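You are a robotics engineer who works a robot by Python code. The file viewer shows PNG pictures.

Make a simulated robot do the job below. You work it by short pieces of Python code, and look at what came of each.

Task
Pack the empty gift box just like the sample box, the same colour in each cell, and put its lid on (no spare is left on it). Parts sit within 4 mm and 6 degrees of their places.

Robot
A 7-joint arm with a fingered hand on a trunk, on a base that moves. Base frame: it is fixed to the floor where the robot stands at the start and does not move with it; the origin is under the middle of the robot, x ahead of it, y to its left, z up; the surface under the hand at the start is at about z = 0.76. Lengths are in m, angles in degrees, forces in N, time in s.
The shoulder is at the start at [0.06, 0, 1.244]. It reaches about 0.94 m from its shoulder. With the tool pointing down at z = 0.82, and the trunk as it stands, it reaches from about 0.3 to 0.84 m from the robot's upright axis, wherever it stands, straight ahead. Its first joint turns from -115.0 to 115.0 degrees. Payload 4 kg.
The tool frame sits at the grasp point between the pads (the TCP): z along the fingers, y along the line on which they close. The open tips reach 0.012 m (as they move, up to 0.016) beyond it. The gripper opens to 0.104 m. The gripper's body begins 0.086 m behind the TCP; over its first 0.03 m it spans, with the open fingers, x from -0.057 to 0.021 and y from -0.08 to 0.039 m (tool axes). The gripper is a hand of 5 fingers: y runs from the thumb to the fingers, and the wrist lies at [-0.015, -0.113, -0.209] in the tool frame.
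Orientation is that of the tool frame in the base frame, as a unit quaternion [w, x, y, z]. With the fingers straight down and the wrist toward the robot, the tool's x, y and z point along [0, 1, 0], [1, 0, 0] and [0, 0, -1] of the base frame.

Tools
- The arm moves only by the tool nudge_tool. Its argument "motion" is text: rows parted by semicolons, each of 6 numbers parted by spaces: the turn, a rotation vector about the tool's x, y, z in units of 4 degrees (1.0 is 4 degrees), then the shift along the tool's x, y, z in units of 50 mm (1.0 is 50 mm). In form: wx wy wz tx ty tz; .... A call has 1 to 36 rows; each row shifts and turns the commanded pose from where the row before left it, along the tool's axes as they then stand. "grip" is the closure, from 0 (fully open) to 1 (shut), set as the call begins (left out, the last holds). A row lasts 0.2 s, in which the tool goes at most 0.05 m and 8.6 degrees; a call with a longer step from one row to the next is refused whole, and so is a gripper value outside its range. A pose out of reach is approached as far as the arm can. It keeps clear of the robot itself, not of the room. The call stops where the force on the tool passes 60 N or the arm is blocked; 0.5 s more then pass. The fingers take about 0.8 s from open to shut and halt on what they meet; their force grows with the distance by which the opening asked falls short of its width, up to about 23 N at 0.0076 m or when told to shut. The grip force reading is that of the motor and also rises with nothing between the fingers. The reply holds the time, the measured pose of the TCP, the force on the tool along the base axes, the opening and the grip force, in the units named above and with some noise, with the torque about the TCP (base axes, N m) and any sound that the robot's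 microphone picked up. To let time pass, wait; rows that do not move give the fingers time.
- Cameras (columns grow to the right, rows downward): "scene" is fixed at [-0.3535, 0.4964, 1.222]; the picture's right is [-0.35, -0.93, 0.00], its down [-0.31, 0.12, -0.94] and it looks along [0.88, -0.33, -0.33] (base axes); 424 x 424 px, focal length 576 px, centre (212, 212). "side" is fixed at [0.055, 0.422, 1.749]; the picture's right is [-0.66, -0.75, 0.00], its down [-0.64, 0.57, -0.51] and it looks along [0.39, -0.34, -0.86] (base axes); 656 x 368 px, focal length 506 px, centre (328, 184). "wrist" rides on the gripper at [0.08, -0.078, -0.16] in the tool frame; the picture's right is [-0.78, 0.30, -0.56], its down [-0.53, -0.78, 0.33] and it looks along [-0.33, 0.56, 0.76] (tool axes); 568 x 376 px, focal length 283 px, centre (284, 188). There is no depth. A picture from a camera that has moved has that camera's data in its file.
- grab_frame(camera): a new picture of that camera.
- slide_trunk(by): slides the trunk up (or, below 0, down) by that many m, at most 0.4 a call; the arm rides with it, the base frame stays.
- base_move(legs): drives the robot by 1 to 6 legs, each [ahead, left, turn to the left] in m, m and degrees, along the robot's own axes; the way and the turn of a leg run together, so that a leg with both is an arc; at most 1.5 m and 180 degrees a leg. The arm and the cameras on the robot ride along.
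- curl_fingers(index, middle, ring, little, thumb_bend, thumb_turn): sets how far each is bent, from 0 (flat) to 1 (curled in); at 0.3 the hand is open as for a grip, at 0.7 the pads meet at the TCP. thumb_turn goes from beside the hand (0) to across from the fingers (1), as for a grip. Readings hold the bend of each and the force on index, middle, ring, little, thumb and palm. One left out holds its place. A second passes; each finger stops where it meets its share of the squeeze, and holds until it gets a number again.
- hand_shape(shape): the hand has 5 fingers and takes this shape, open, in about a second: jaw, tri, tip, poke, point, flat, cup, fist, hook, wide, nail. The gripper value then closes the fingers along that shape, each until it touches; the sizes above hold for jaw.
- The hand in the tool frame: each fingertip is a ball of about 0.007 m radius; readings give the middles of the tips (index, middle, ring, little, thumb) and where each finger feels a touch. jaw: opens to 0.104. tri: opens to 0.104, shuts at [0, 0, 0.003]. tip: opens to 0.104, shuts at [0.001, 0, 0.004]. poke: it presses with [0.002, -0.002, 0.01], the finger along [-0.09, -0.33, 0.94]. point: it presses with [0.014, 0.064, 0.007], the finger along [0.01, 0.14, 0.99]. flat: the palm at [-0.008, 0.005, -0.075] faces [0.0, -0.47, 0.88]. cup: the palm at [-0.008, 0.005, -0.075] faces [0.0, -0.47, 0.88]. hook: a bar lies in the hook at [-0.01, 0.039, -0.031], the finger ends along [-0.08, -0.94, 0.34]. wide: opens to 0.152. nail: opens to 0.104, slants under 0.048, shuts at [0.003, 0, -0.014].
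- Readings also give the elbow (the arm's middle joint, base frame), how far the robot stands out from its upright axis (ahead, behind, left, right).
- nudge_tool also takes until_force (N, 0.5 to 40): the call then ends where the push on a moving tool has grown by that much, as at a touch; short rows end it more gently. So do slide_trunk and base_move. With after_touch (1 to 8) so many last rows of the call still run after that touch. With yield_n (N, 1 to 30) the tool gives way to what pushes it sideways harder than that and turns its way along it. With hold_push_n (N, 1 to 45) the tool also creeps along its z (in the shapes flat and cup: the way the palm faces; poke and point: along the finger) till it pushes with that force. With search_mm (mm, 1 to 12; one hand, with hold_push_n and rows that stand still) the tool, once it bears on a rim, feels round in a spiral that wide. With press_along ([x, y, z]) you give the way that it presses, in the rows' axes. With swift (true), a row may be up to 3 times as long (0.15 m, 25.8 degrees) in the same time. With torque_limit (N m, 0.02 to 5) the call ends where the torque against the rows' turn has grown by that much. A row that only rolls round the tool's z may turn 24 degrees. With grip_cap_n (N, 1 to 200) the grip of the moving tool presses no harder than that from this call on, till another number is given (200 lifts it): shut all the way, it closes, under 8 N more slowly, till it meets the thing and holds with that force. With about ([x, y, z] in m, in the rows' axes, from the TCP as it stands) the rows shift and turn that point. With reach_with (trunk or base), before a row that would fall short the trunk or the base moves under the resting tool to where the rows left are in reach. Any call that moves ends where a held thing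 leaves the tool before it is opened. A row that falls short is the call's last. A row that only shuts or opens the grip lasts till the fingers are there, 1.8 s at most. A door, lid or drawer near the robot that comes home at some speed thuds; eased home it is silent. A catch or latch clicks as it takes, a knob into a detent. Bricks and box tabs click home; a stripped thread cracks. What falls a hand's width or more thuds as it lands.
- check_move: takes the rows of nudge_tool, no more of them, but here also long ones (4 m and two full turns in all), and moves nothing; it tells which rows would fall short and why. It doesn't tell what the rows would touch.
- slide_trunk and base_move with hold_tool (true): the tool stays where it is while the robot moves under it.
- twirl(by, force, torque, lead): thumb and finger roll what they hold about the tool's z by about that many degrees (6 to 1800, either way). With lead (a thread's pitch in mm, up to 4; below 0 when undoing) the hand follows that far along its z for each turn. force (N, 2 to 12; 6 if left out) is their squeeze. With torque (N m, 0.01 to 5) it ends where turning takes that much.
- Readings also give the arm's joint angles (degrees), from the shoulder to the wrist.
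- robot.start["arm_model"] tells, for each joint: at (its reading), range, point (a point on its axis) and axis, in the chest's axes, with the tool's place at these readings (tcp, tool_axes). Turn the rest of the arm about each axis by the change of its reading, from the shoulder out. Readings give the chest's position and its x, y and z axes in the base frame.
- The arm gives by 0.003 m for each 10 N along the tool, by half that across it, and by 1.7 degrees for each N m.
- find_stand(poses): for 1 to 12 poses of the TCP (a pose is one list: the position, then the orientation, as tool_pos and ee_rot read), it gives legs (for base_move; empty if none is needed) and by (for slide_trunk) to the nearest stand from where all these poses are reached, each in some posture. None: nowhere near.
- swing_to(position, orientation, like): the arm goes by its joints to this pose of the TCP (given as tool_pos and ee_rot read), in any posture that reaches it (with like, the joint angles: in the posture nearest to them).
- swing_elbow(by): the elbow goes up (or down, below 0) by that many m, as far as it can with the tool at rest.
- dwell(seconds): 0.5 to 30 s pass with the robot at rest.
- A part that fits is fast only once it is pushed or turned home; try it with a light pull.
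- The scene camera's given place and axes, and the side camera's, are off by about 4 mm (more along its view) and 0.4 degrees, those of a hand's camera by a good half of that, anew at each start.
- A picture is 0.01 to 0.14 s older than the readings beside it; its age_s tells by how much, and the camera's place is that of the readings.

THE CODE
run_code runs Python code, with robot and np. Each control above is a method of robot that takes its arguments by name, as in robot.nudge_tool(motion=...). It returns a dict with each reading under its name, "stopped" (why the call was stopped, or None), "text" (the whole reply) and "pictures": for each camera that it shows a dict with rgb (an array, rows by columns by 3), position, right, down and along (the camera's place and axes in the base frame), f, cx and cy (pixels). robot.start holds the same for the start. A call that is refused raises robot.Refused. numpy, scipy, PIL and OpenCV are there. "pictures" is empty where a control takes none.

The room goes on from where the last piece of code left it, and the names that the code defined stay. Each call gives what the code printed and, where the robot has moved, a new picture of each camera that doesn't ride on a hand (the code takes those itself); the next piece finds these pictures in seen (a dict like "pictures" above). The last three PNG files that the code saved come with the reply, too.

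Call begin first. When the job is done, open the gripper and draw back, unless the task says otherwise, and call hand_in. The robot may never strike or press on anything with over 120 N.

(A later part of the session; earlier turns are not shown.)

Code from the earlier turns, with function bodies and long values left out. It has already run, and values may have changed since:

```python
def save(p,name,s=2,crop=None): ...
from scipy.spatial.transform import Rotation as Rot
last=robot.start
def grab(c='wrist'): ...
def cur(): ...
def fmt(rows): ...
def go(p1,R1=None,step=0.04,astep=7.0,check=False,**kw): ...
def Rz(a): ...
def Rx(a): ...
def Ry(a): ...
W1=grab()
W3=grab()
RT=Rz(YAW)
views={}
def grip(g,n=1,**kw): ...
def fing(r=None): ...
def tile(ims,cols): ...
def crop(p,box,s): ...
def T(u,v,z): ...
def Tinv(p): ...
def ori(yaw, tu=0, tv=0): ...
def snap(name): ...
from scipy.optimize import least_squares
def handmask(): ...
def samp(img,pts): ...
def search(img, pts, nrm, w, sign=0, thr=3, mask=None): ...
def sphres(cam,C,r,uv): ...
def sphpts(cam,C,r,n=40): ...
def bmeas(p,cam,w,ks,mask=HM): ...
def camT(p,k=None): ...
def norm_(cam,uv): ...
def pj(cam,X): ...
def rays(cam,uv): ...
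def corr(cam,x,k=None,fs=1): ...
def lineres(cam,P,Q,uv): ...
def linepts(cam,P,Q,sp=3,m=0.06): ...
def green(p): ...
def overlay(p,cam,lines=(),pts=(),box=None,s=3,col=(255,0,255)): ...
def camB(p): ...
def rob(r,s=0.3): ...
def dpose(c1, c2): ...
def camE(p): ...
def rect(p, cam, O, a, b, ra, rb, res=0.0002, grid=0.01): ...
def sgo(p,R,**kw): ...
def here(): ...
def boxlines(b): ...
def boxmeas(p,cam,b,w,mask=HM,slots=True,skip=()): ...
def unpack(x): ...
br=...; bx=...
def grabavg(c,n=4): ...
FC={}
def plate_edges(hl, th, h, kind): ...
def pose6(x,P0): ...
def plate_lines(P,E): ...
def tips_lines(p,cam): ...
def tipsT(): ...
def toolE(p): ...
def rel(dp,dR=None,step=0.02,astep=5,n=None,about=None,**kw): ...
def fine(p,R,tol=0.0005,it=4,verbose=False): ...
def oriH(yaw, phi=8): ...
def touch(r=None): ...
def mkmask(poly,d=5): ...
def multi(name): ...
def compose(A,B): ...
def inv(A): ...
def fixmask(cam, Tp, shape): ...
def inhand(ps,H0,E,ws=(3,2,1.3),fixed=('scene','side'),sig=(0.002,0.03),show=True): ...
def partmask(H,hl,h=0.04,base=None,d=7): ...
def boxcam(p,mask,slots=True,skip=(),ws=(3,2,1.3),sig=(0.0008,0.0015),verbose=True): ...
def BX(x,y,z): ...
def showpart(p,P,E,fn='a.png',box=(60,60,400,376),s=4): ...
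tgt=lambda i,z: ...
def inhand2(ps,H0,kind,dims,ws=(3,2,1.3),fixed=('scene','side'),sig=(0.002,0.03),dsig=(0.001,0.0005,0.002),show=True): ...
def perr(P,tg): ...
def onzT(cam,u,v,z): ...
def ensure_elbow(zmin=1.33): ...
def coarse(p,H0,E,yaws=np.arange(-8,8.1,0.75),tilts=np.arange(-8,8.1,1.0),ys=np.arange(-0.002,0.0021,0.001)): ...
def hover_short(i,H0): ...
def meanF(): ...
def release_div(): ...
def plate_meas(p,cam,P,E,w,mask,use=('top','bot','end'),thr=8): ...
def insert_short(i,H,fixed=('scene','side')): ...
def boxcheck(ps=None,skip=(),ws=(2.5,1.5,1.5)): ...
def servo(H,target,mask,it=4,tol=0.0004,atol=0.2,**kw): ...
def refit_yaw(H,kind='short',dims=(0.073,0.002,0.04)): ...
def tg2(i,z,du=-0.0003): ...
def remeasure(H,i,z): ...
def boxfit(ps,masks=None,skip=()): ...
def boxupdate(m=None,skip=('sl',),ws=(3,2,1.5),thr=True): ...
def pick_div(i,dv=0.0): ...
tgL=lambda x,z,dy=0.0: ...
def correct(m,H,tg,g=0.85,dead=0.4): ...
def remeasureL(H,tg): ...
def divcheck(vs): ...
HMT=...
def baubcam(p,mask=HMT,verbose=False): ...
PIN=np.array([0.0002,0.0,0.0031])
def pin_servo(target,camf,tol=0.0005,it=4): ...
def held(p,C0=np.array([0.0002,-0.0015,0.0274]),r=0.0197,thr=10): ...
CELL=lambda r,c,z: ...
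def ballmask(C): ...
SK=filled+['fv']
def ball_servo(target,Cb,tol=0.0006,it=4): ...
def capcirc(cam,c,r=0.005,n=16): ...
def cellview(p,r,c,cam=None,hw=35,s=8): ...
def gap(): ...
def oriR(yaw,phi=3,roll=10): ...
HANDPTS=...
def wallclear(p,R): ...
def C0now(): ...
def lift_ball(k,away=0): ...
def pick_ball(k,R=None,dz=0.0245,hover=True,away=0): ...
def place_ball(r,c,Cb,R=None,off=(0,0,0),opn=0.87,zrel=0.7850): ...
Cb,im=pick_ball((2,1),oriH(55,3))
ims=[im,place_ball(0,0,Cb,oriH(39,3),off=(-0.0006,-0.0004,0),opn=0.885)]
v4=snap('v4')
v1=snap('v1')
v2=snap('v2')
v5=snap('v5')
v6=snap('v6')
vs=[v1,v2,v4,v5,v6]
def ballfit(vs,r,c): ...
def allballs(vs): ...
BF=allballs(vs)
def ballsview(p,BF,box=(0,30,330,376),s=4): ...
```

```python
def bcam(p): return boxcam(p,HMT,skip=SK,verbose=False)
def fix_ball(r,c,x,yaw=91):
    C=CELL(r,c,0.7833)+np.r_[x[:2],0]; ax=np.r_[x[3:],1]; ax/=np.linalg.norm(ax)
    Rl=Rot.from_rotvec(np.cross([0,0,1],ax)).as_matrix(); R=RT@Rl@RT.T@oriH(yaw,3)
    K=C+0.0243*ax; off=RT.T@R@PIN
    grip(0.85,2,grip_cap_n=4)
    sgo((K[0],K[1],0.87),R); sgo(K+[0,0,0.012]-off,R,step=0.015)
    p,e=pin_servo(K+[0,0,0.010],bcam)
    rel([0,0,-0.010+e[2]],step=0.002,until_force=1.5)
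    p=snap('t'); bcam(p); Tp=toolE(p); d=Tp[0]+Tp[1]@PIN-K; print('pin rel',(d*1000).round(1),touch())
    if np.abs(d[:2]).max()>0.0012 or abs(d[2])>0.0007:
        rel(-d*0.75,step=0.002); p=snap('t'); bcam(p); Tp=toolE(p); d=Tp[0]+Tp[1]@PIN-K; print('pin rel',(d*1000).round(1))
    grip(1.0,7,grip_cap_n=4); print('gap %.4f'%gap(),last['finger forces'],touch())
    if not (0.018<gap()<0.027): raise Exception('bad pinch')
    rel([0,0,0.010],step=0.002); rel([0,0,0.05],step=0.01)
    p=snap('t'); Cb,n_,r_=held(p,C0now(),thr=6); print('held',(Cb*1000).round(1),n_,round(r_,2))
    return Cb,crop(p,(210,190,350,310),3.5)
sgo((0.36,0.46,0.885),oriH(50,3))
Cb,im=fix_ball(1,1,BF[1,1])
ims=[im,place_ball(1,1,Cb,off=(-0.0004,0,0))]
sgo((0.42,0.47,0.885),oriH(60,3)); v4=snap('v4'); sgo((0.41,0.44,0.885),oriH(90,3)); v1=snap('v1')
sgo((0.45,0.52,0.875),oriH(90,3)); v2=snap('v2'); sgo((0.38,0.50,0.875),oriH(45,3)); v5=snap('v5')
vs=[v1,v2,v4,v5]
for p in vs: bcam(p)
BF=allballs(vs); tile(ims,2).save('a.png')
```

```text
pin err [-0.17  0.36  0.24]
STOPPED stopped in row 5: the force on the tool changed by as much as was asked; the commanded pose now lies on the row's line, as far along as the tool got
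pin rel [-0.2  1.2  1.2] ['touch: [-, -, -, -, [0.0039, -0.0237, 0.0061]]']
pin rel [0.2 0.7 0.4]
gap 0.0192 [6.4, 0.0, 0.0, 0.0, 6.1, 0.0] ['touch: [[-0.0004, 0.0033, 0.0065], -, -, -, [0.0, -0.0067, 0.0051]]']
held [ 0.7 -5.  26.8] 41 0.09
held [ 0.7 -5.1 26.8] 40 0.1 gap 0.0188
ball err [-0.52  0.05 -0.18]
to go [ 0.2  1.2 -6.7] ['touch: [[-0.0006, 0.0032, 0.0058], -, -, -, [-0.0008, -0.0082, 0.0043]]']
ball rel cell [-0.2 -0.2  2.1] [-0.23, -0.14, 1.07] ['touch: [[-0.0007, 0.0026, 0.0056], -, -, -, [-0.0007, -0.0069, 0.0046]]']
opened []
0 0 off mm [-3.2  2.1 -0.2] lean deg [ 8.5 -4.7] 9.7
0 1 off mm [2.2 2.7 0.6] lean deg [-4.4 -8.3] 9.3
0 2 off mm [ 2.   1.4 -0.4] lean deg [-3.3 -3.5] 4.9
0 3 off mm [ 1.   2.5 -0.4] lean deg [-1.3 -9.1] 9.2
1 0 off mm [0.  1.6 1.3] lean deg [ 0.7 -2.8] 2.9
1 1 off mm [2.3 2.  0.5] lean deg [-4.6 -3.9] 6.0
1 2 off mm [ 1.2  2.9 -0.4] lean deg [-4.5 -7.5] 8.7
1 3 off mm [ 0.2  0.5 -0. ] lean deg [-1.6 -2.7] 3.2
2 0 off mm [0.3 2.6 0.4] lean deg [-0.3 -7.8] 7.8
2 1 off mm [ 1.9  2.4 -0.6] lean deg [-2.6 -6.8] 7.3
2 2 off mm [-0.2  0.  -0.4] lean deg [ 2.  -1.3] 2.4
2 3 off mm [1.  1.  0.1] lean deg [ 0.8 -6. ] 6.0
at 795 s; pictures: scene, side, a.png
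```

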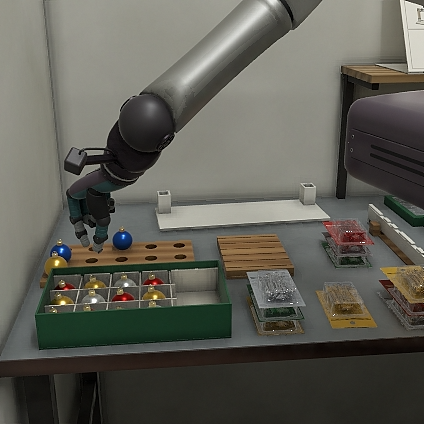

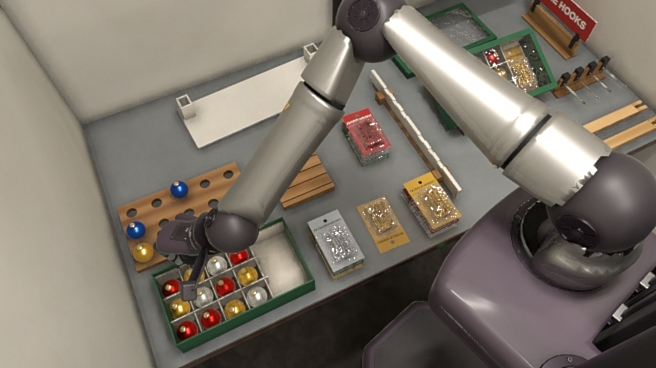

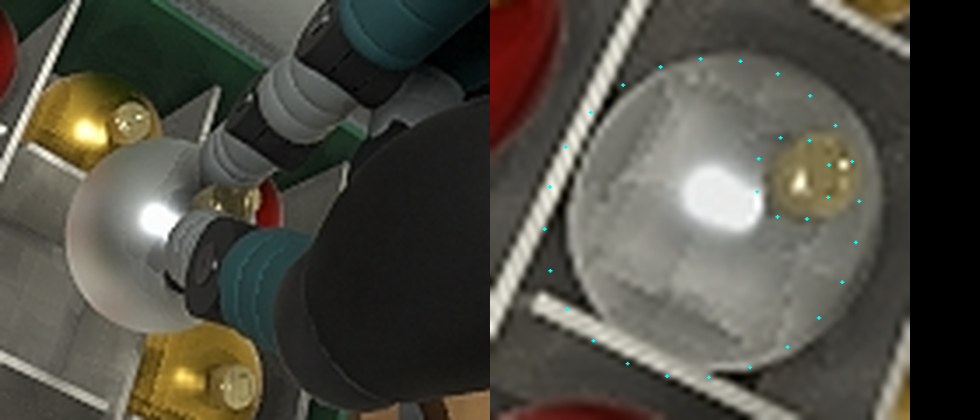

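```python
import inspect
print(bx)
print(Tinv(cur()[0]) if callable(cur) else cur)
```

```text
[0.3395 0.4328 1.0511 0.0771 0.14   0.8175 0.0031 0.7633 0.805  0.0711 0.09   0.0026]
[0.3805 0.5007 0.8746]
at 795 s; pictures: none, as the robot has not moved
```

```python
ps=grab('scene'); pd=grab('side'); pw=grab('wrist')
save(ps,'a.png',2); save(pd,'b.png',2); save(pw,'c.png',2)
```

```text
at 795 s; pictures: a.png, b.png, c.png
```

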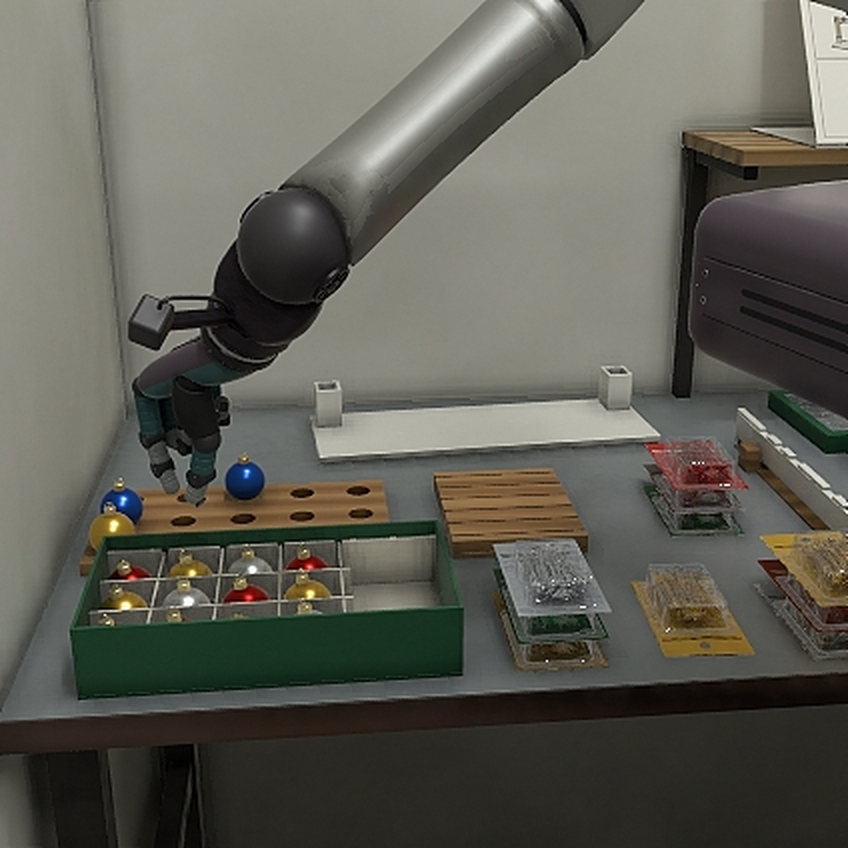

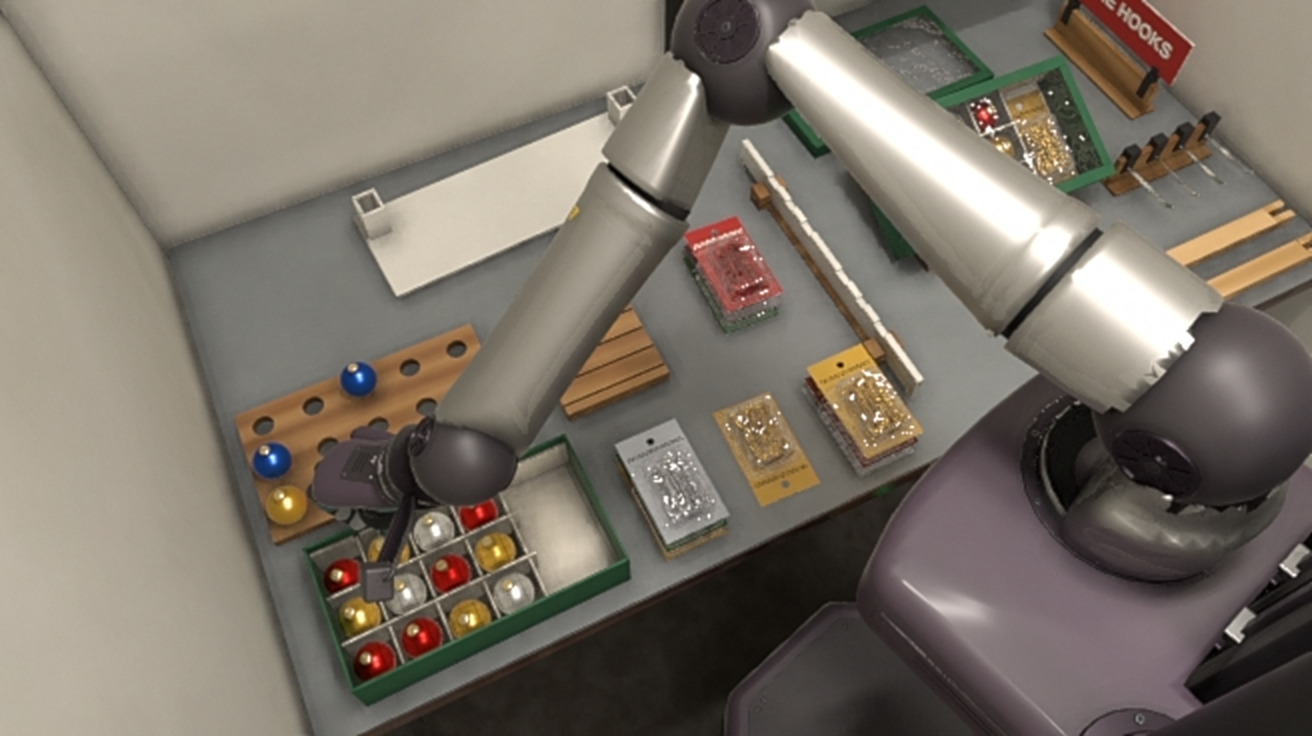

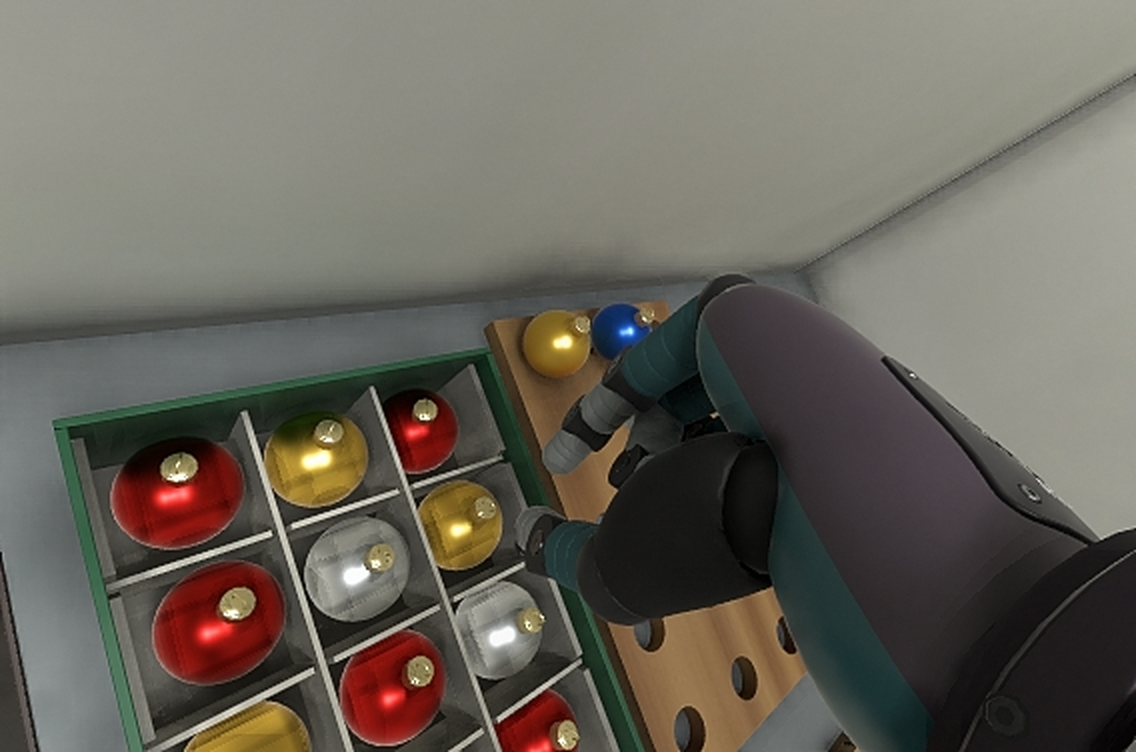

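```python
print(Tinv([0.38,-0.02,0.76]), last['elbow'], last['joint angles'] if 'joint angles' in last else last.keys())
sgo((0.40,0.46,0.93),oriH(45,3))
sgo((0.42,0.30,0.93),oriH(45,3))
p=snap('pk0'); save(p,'c.png',2)
print(last['text'])
```

```text
[0.3714 0.0829 0.76  ] [0.407, 0.033, 1.2925] [-5.0, 82.4, 52.0, 92.1, -135.5, 45.3, 99.3]
time: 799.1
tool_pos: [0.487, 0.1768, 0.9277]
ee_rot: [0.011, 0.505, 0.863, 0.023]
wrist_force: [0.2, 0.3, 0.1]
mean force: [-0.29, 0.12, -0.05]
torque: [0.01, -0.03, 0.01]
gripper_width: 0.013
gripper_force: 0.1
shape: tip
bend: [0.64, 0.93, 0.95, 0.96, 0.65, 1.0]
finger forces: [0.1, 0.1, 0.0, 0.1, 0.1, 0.0]
fingertips: [[-0.0002, 0.0131, 0.004], [-0.008, -0.0033, -0.0475], [-0.0246, -0.0061, -0.056], [-0.0355, -0.0079, -0.0614], [0.0005, -0.0146, 0.0037]]
joint angles: [28.0, 69.6, 51.7, 118.4, -147.1, 36.5, 99.3]
elbow: [0.3511, -0.1531, 1.3696]
trunk travel left (down, up): [-0.828, 0.162]
robot x, y, heading: [0.0019, -0.0012, 0.0]
stands out: [0.535, 0.276, 0.276, 0.276]
chest position: [0.0023, 0.0008, 1.2464]
chest axes: [[1.0, 0.0, -0.0016], [0.0, 1.0, -0.0005], [0.0016, 0.0005, 1.0]]
at 799 s; pictures: scene, side, c.png
```

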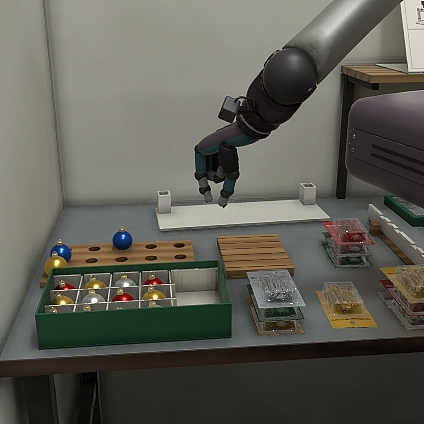

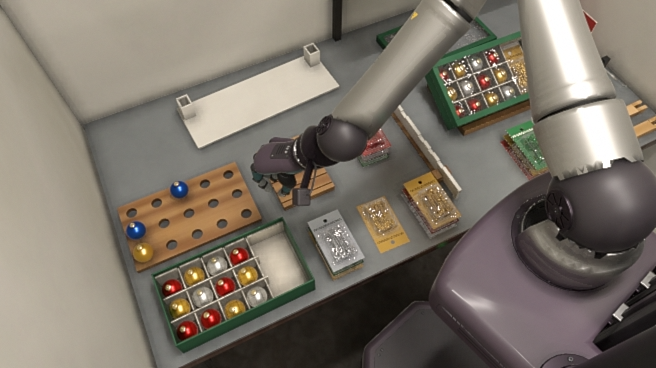

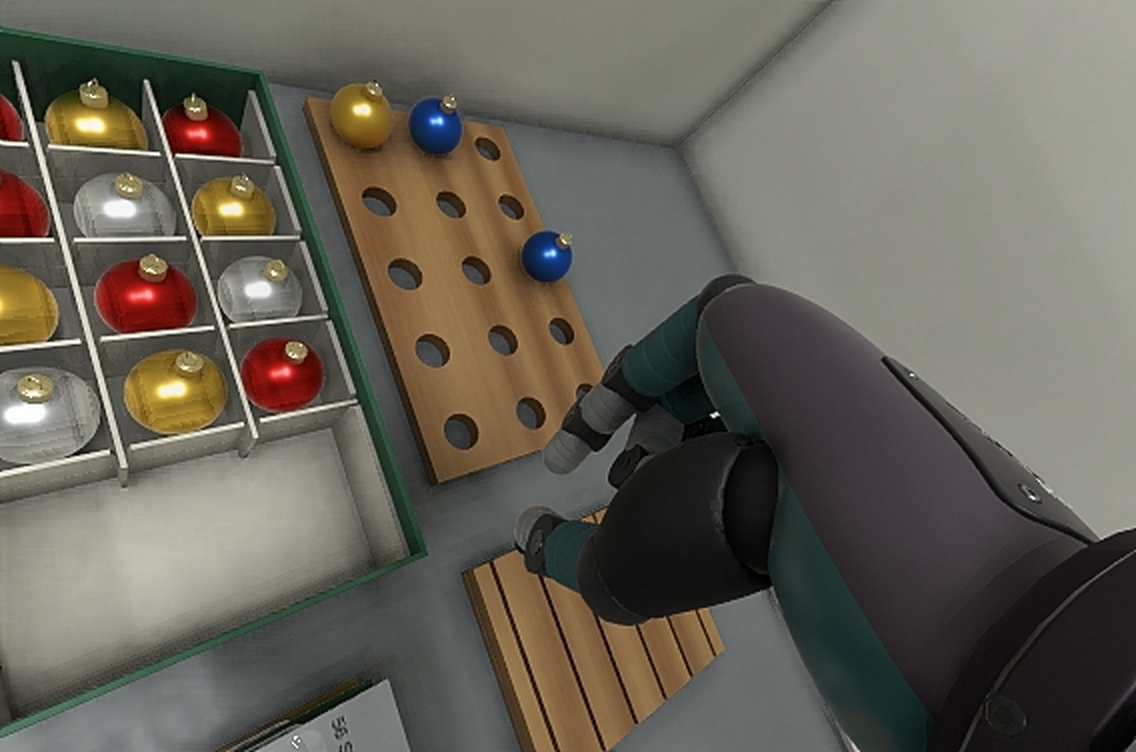

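```python
c=FC['side']
for uv in [(357,206),(386,197),(409,242),(379,252)]:
    print(onzT(c,*uv,0.761))
ims=[]
for k,(pp,yaw) in enumerate([((0.42,0.10,0.92),45),((0.42,0.03,0.90),45),((0.40,0.02,0.90),0)]):
    sgo(pp,oriH(yaw,3)); p=snap('pk%d'%(k+1)); save(p,'%s.png'%'abc'[k],2); print(last['joint angles'],last['elbow'])
```

```text
[0.4008 0.128  0.761 ]
[0.3928 0.0588 0.761 ]
[0.2749 0.0686 0.761 ]
[0.2825 0.1373 0.761 ]
[71.2, 75.3, 54.2, 127.6, -147.0, 22.4, 64.8] [0.1699, -0.3192, 1.3343]
[81.1, 76.3, 50.2, 124.2, -142.0, 13.3, 49.5] [0.1108, -0.3365, 1.3293]
[92.1, 104.8, 59.4, 136.1, -162.3, 67.9, 77.4] [0.0458, -0.34, 1.1554]
at 806 s; pictures: scene, side, a.png, b.png, c.png
```

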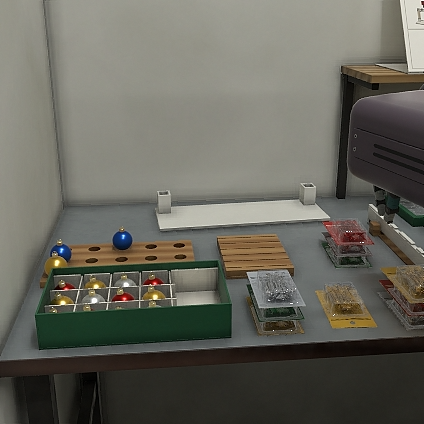

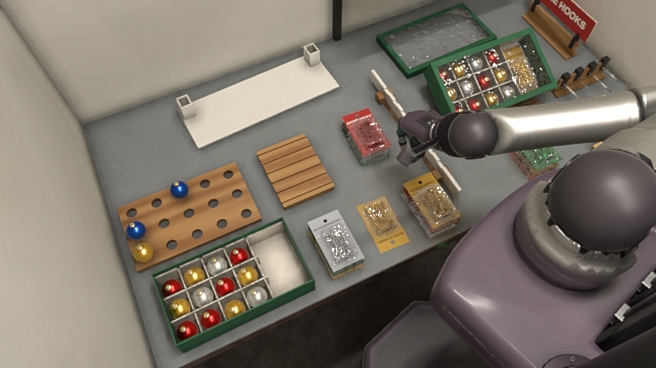

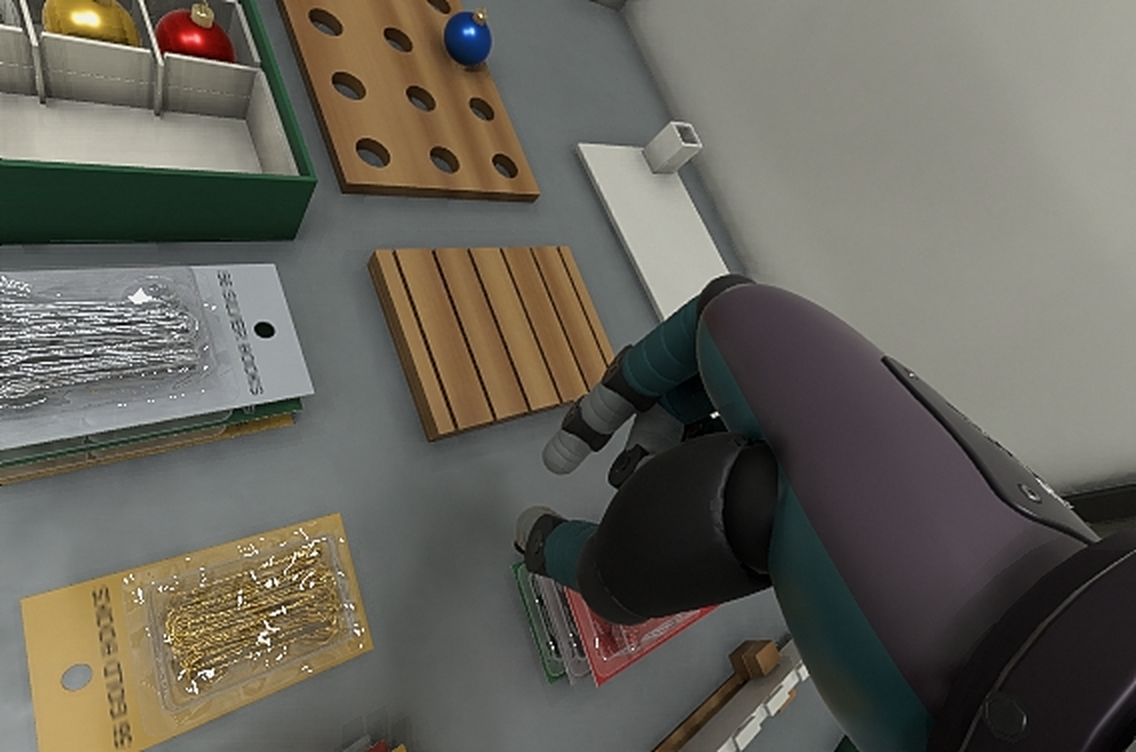

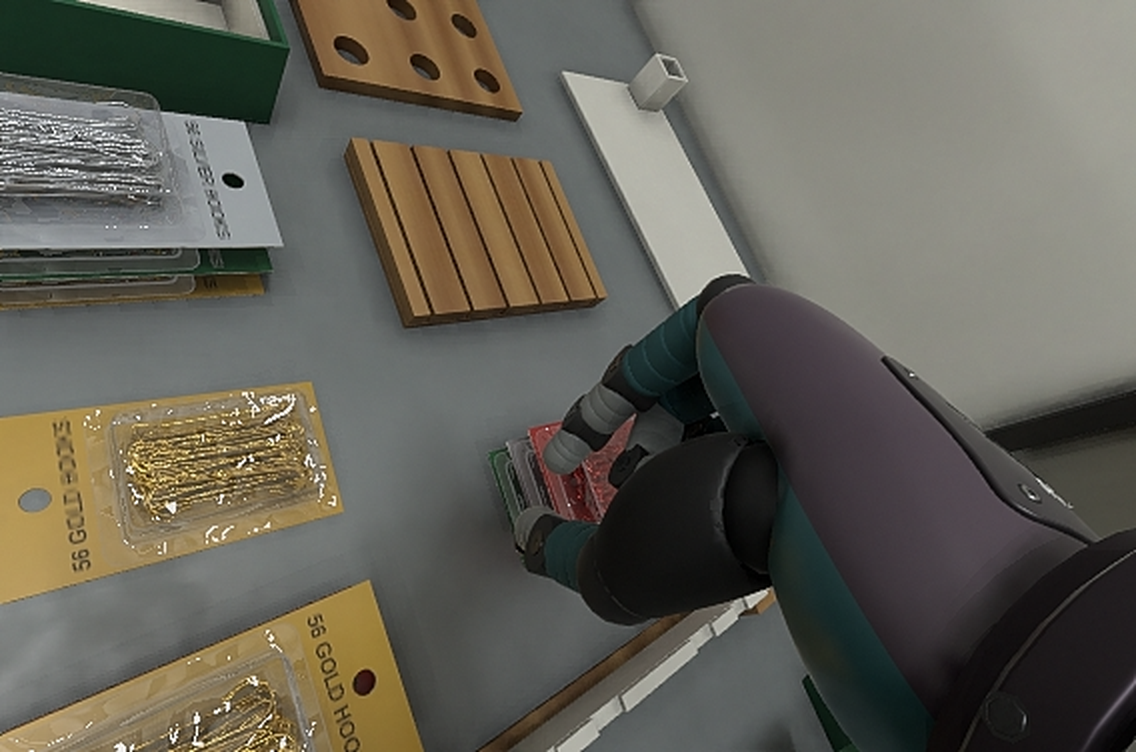

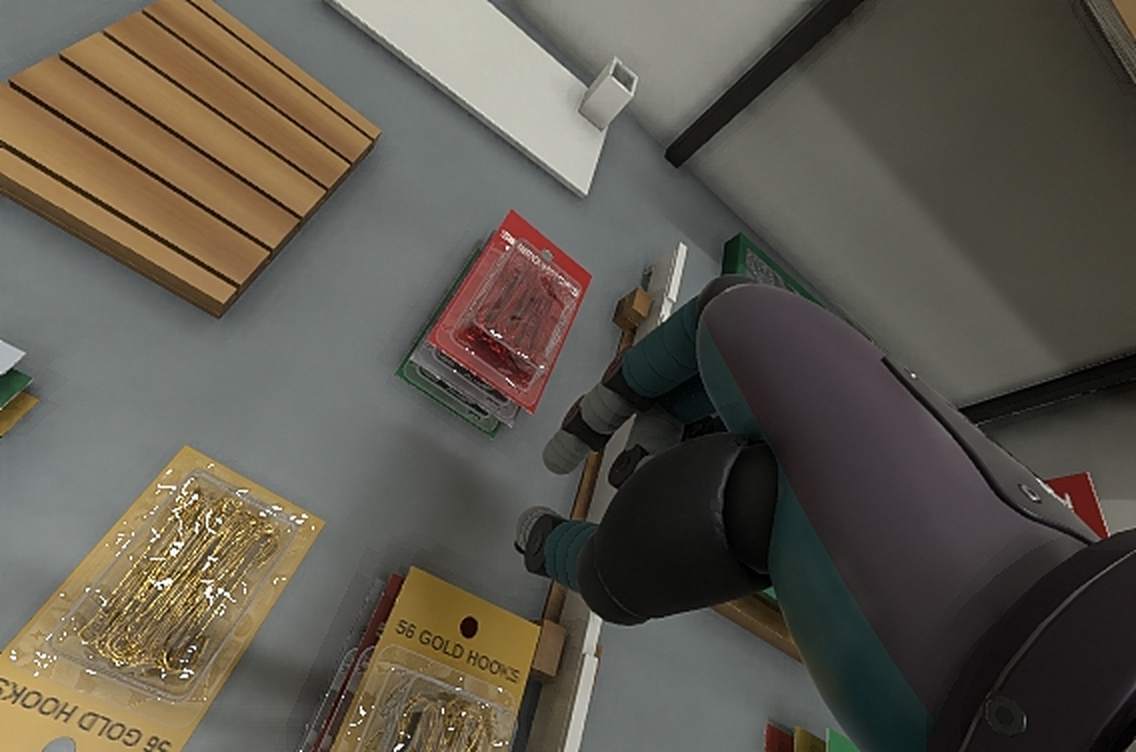

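```python
ims=[]
for k in (1,2,3):
    p=views['pk%d'%k]; p['cam']=camE(p); print(p['cam'][0])
    ims.append(rect(p,p['cam'],(0,0,0.761),(0,-1,0),(1,0,0),(-0.155,-0.04),(0.26,0.42),res=0.00022))
tile(ims,3).save('a.png')
ps=grabavg('scene',6); crop(ps,(300,260,400,345),10).save('b.png')
crop(views['pk2'],(0,170,200,320),6).save('c.png')
```

```text
[0.3033 0.0962 1.0736]
[0.3013 0.0305 1.0533]
[0.3167 0.0993 1.0536]
at 806 s; pictures: a.png, b.png, c.png
```

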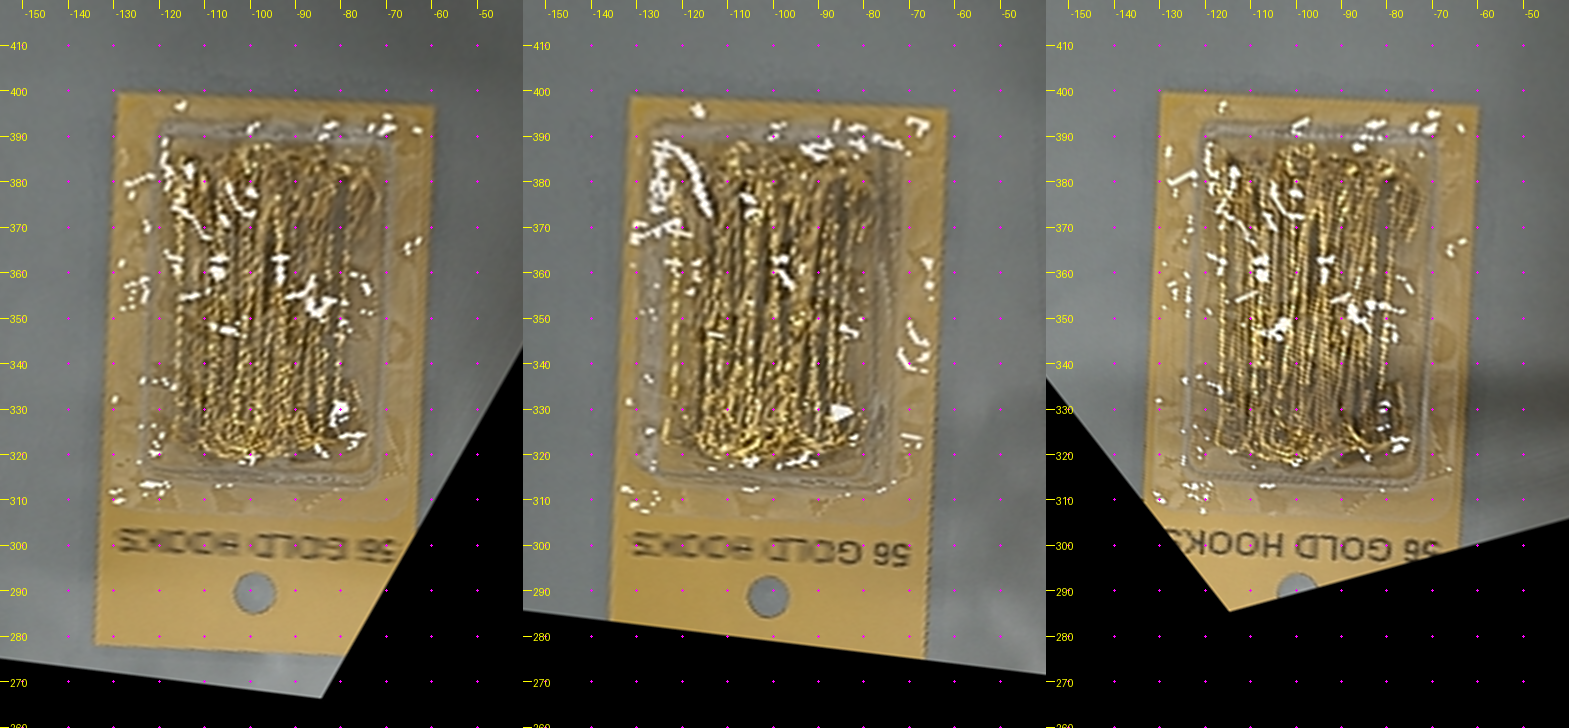

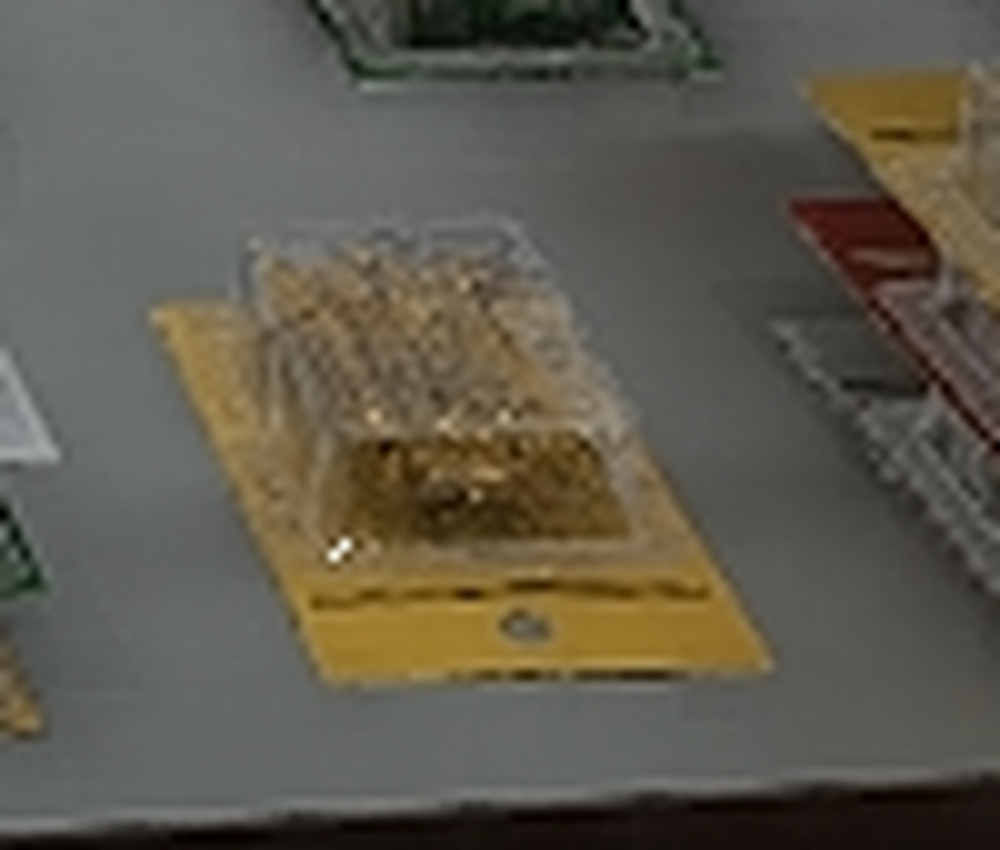

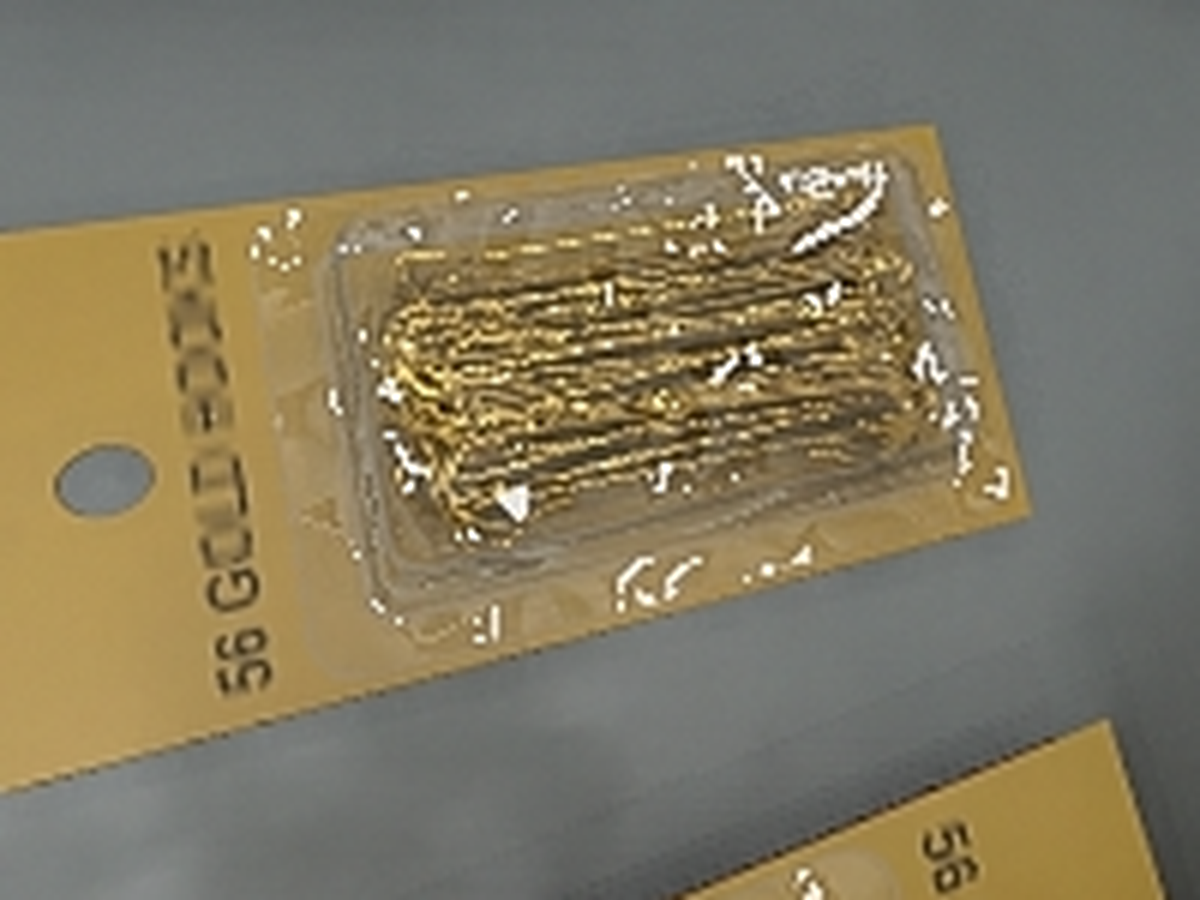

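```python
print(W1.keys()); save(W1,'a.png',2); save(W3,'b.png',2)
for j in robot.start['arm_model']['joints'] if isinstance(robot.start['arm_model'],dict) and 'joints' in robot.start['arm_model'] else [robot.start['arm_model']]: print(j)
print(HANDPTS)
c=FC['scene']
print(pj(c,[[0.314,0.1235,0.761],[0.314,0.072,0.761],[0.317,0.120,0.779],[0.317,0.075,0.779],[0.317,0.120,0.781],[0.39,0.075,0.779]])*10-[3000,2600])
print(list(views.keys()))
```

```text
dict_keys(['position', 'right', 'down', 'along', 'f', 'cx', 'cy', 'age_s', 'rgb'])
{'at': [24.77, 27.4, -19.62, 123.45, -88.43, -31.61, 57.18], 'range': [[-112.0, 112.0], [-18.0, 155.0], [-147.0, 147.0], [2.0, 152.0], [-164.0, 164.0], [-115.0, 115.0], [-172.0, 172.0]], 'point': [[0.0588, 0.0001, -0.0998], [0.0587, 0.0001, 0.0002], [0.1025, -0.0202, 0.0934], [0.2046, -0.0674, 0.3111], [0.2367, -0.1167, 0.2158], [0.305, -0.2216, 0.0133], [0.3472, -0.2216, -0.0426]], 'axis': [[0.001, -0.0001, -1.0], [0.419, 0.908, 0.0004], [0.417, -0.1928, 0.8882], [0.6655, 0.7304, -0.1539], [0.2867, -0.4405, -0.8508], [-0.6706, 0.5419, -0.5066], [0.6027, 0.0, -0.7979]], 'slides': [False, False, False, False, False, False, False], 'tcp': [0.4187, -0.2066, -0.1958], 'tool_axes': [[-0.0001, 1.0, -0.0001], [1.0, 0.0001, 0.0012], [0.0012, -0.0001, -1.0]]}
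[((0.003, 0.028, -0.033), 0.009), ((0.012, 0.028, -0.085), 0.012), ((-0.01, 0.033, -0.035), 0.009), ((0.086, -0.084, -0.169), 0.026), ((-0.015, -0.113, -0.209), 0.055), ((0.012, -0.035, -0.08), 0.016), ((0, 0.016, 0.003), 0.008), ((-0.045, 0.025, -0.085), 0.012)]
[[333.6175 555.5388]
 [648.9618 539.3242]
 [357.3185 444.9213]
 [633.8279 431.1529]
 [358.1761 433.7264]
 [489.94   224.0704]]
['a', 'b', 'c', 'd', 'e', 'f', 'g', 'h', 'i', 'j', 'k', 'l', 'm', 'n', 'o', 'p', 'q', 't', 'm1', 'm2', 'm3', 'm4', 'v1', 'v2', 'v3', 'v4', 'v5', 'v6', 'pk0', 'pk1', 'pk2', 'pk3']
at 806 s; pictures: a.png, b.png
```

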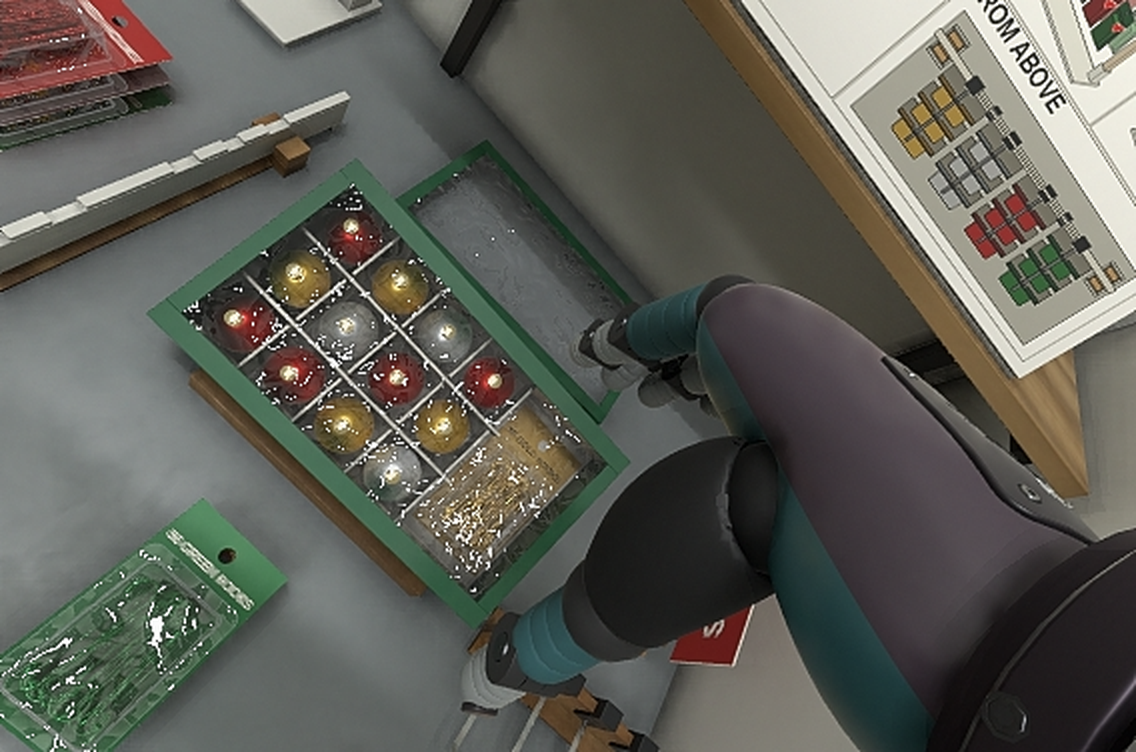

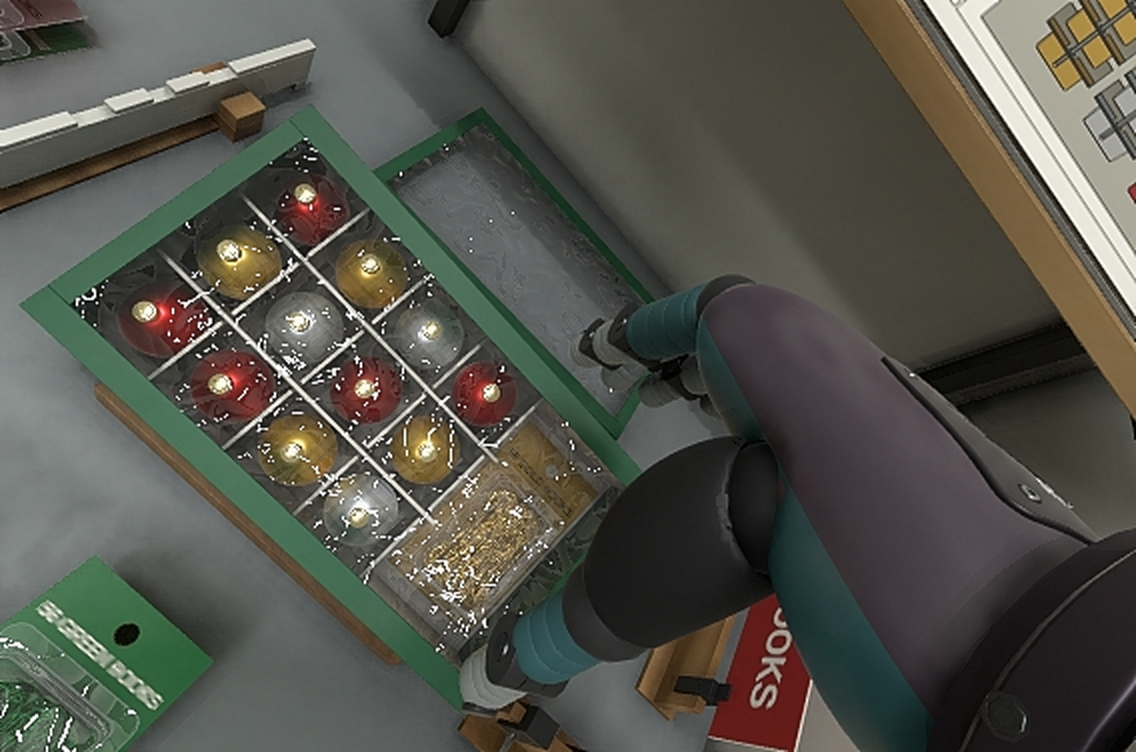

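```python
cw1=camE(W1); cw3=camE(W3); print(cw1[0],cw3[0])
def triT(obs):
    A=np.zeros((3,3)); b=np.zeros(3)
    for cam,uv in obs:
        d=rays(cam,np.array(uv,float)); d=d/np.linalg.norm(d); M=np.eye(3)-np.outer(d,d); A+=M; b+=M@cam[0]
    X=np.linalg.solve(A,b); return X,[np.round(pj(c,X)-uv,1) for c,uv in obs]
sd=grabavg('side',4); save(sd,'a.png',4,(340,0,656,180))
cs=FC['side']
print('sample NL',triT([(cw1,(74,157)),(cw3,(10,152))]))
print('sample FL',triT([(cw1,(178.5,79)),(cw3,(155,52))]))
print('lid FL',triT([(cw1,(244,70)),(cw3,(241,53.5)),(cs,(377,39))]))
print('lid NR',triT([(cw1,(301,211)),(cw3,(308,220))]))
for uv in [(343,0),(400,65),(500,195),(543,247)]: print('shelf',onzT(cw1,*uv,1.03),onzT(cw1,*uv,1.05))
for uv in [(423,0),(568,205)]: print('shelf',onzT(cw3,*uv,1.03),onzT(cw3,*uv,1.05))
c=FC['scene']
for uv in [(341,66),(372,76),(371,82),(423,73),(423,80)]: print(uv,onzT(c,*uv,1.05))
```

```text
[ 0.3477 -0.297   1.2082] [ 0.3984 -0.3004  1.137 ]
sample NL (array([ 0.4524, -0.169 ,  0.8445]), [array([ 0. , -0.2]), array([-0. ,  0.2])])
sample FL (array([ 0.5884, -0.1701,  0.9068]), [array([-0.8,  0.6]), array([ 1.1, -0.8])])
lid FL (array([ 0.8369, -0.1584,  0.7783]), [array([-2.5,  0.6]), array([-0.6,  1.6]), array([-0.2, -2.9])])
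lid NR (array([ 0.7227, -0.4657,  0.74  ]), [array([-0.7,  0.7]), array([ 0.9, -0.9])])
shelf [ 0.8242 -0.2255  1.03  ] [ 0.7708 -0.2335  1.05  ]
shelf [ 0.851  -0.3574  1.03  ] [ 0.7945 -0.3506  1.05  ]
shelf [ 0.8638 -0.6619  1.03  ] [ 0.8059 -0.621   1.05  ]
shelf [ 0.8826 -0.8209  1.03  ] [ 0.8226 -0.7621  1.05  ]
shelf [ 0.9249 -0.3077  1.03  ] [ 0.8265 -0.3063  1.05  ]
shelf [ 0.9405 -0.741   1.03  ] [ 0.8391 -0.6586  1.05  ]
(341, 66) [ 1.2833 -0.1662  1.05  ]
(372, 76) [ 1.0195 -0.1678  1.05  ]
(371, 82) [ 0.9002 -0.1223  1.05  ]
(423, 73) [ 1.0685 -0.3279  1.05  ]
(423, 80) [ 0.9213 -0.2617  1.05  ]
at 806 s; pictures: a.png
```

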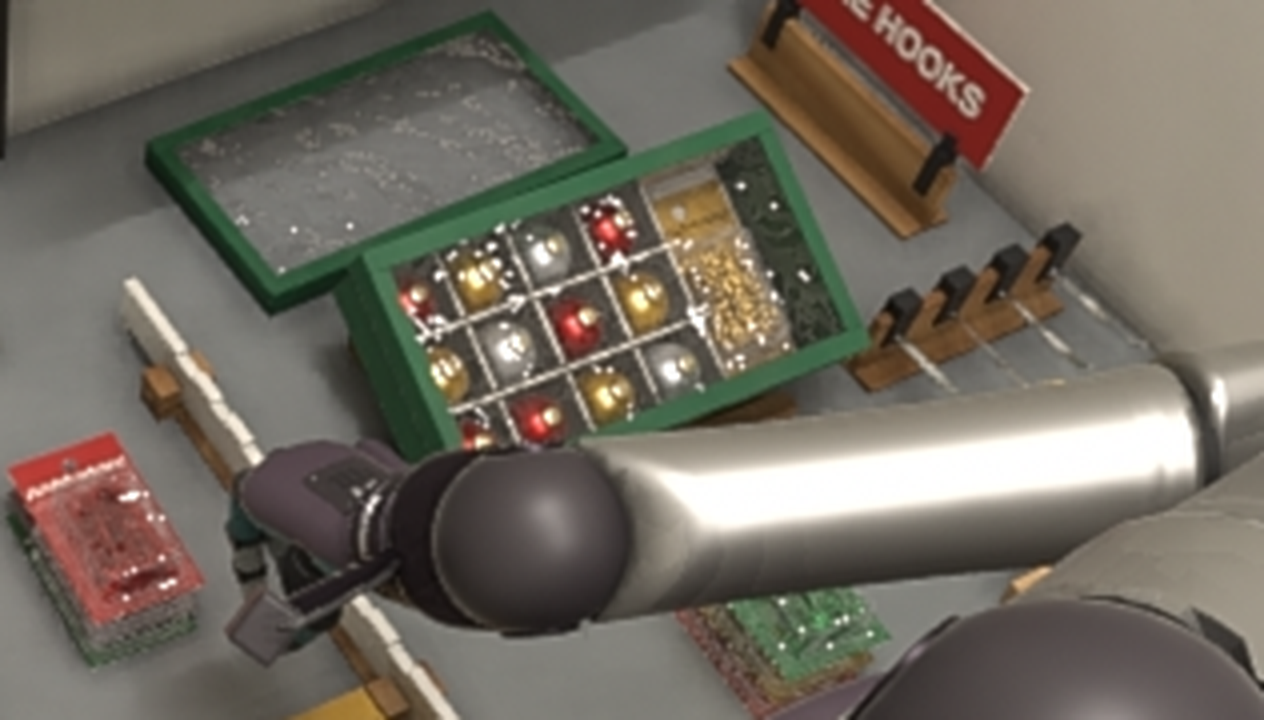

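```python
sgo((0.47,0.02,0.97),oriH(20,3)); print(last['joint angles'],last['elbow'])
ensure_elbow(1.36); print(last['joint angles'],last['elbow'])
sgo((0.54,-0.20,0.98),oriH(15,3)); print(last['joint angles'],last['elbow'])
p=snap('s0'); save(p,'a.png',2)
print(go(T(0.54,-0.44,0.97),oriH(10,3),check=True))
```

```text
[86.5, 85.5, 72.2, 126.7, -130.0, 44.2, 54.3] [0.0809, -0.3478, 1.2756]
[77.7, 66.3, 59.2, 126.8, -140.3, 28.9, 79.8] [0.1286, -0.3124, 1.3887]
[74.4, 53.5, 30.3, 99.3, -131.8, -13.3, 75.0] [0.1352, -0.2694, 1.4568]
every row is in reach
fingertips at the last pose, as now bent (base frame): [[0.415, -0.57, 0.968], [0.393, -0.575, 1.019], [0.388, -0.592, 1.027], [0.386, -0.603, 1.033], [0.387, -0.567, 0.968]]
at 811 s; pictures: scene, side, a.png
```

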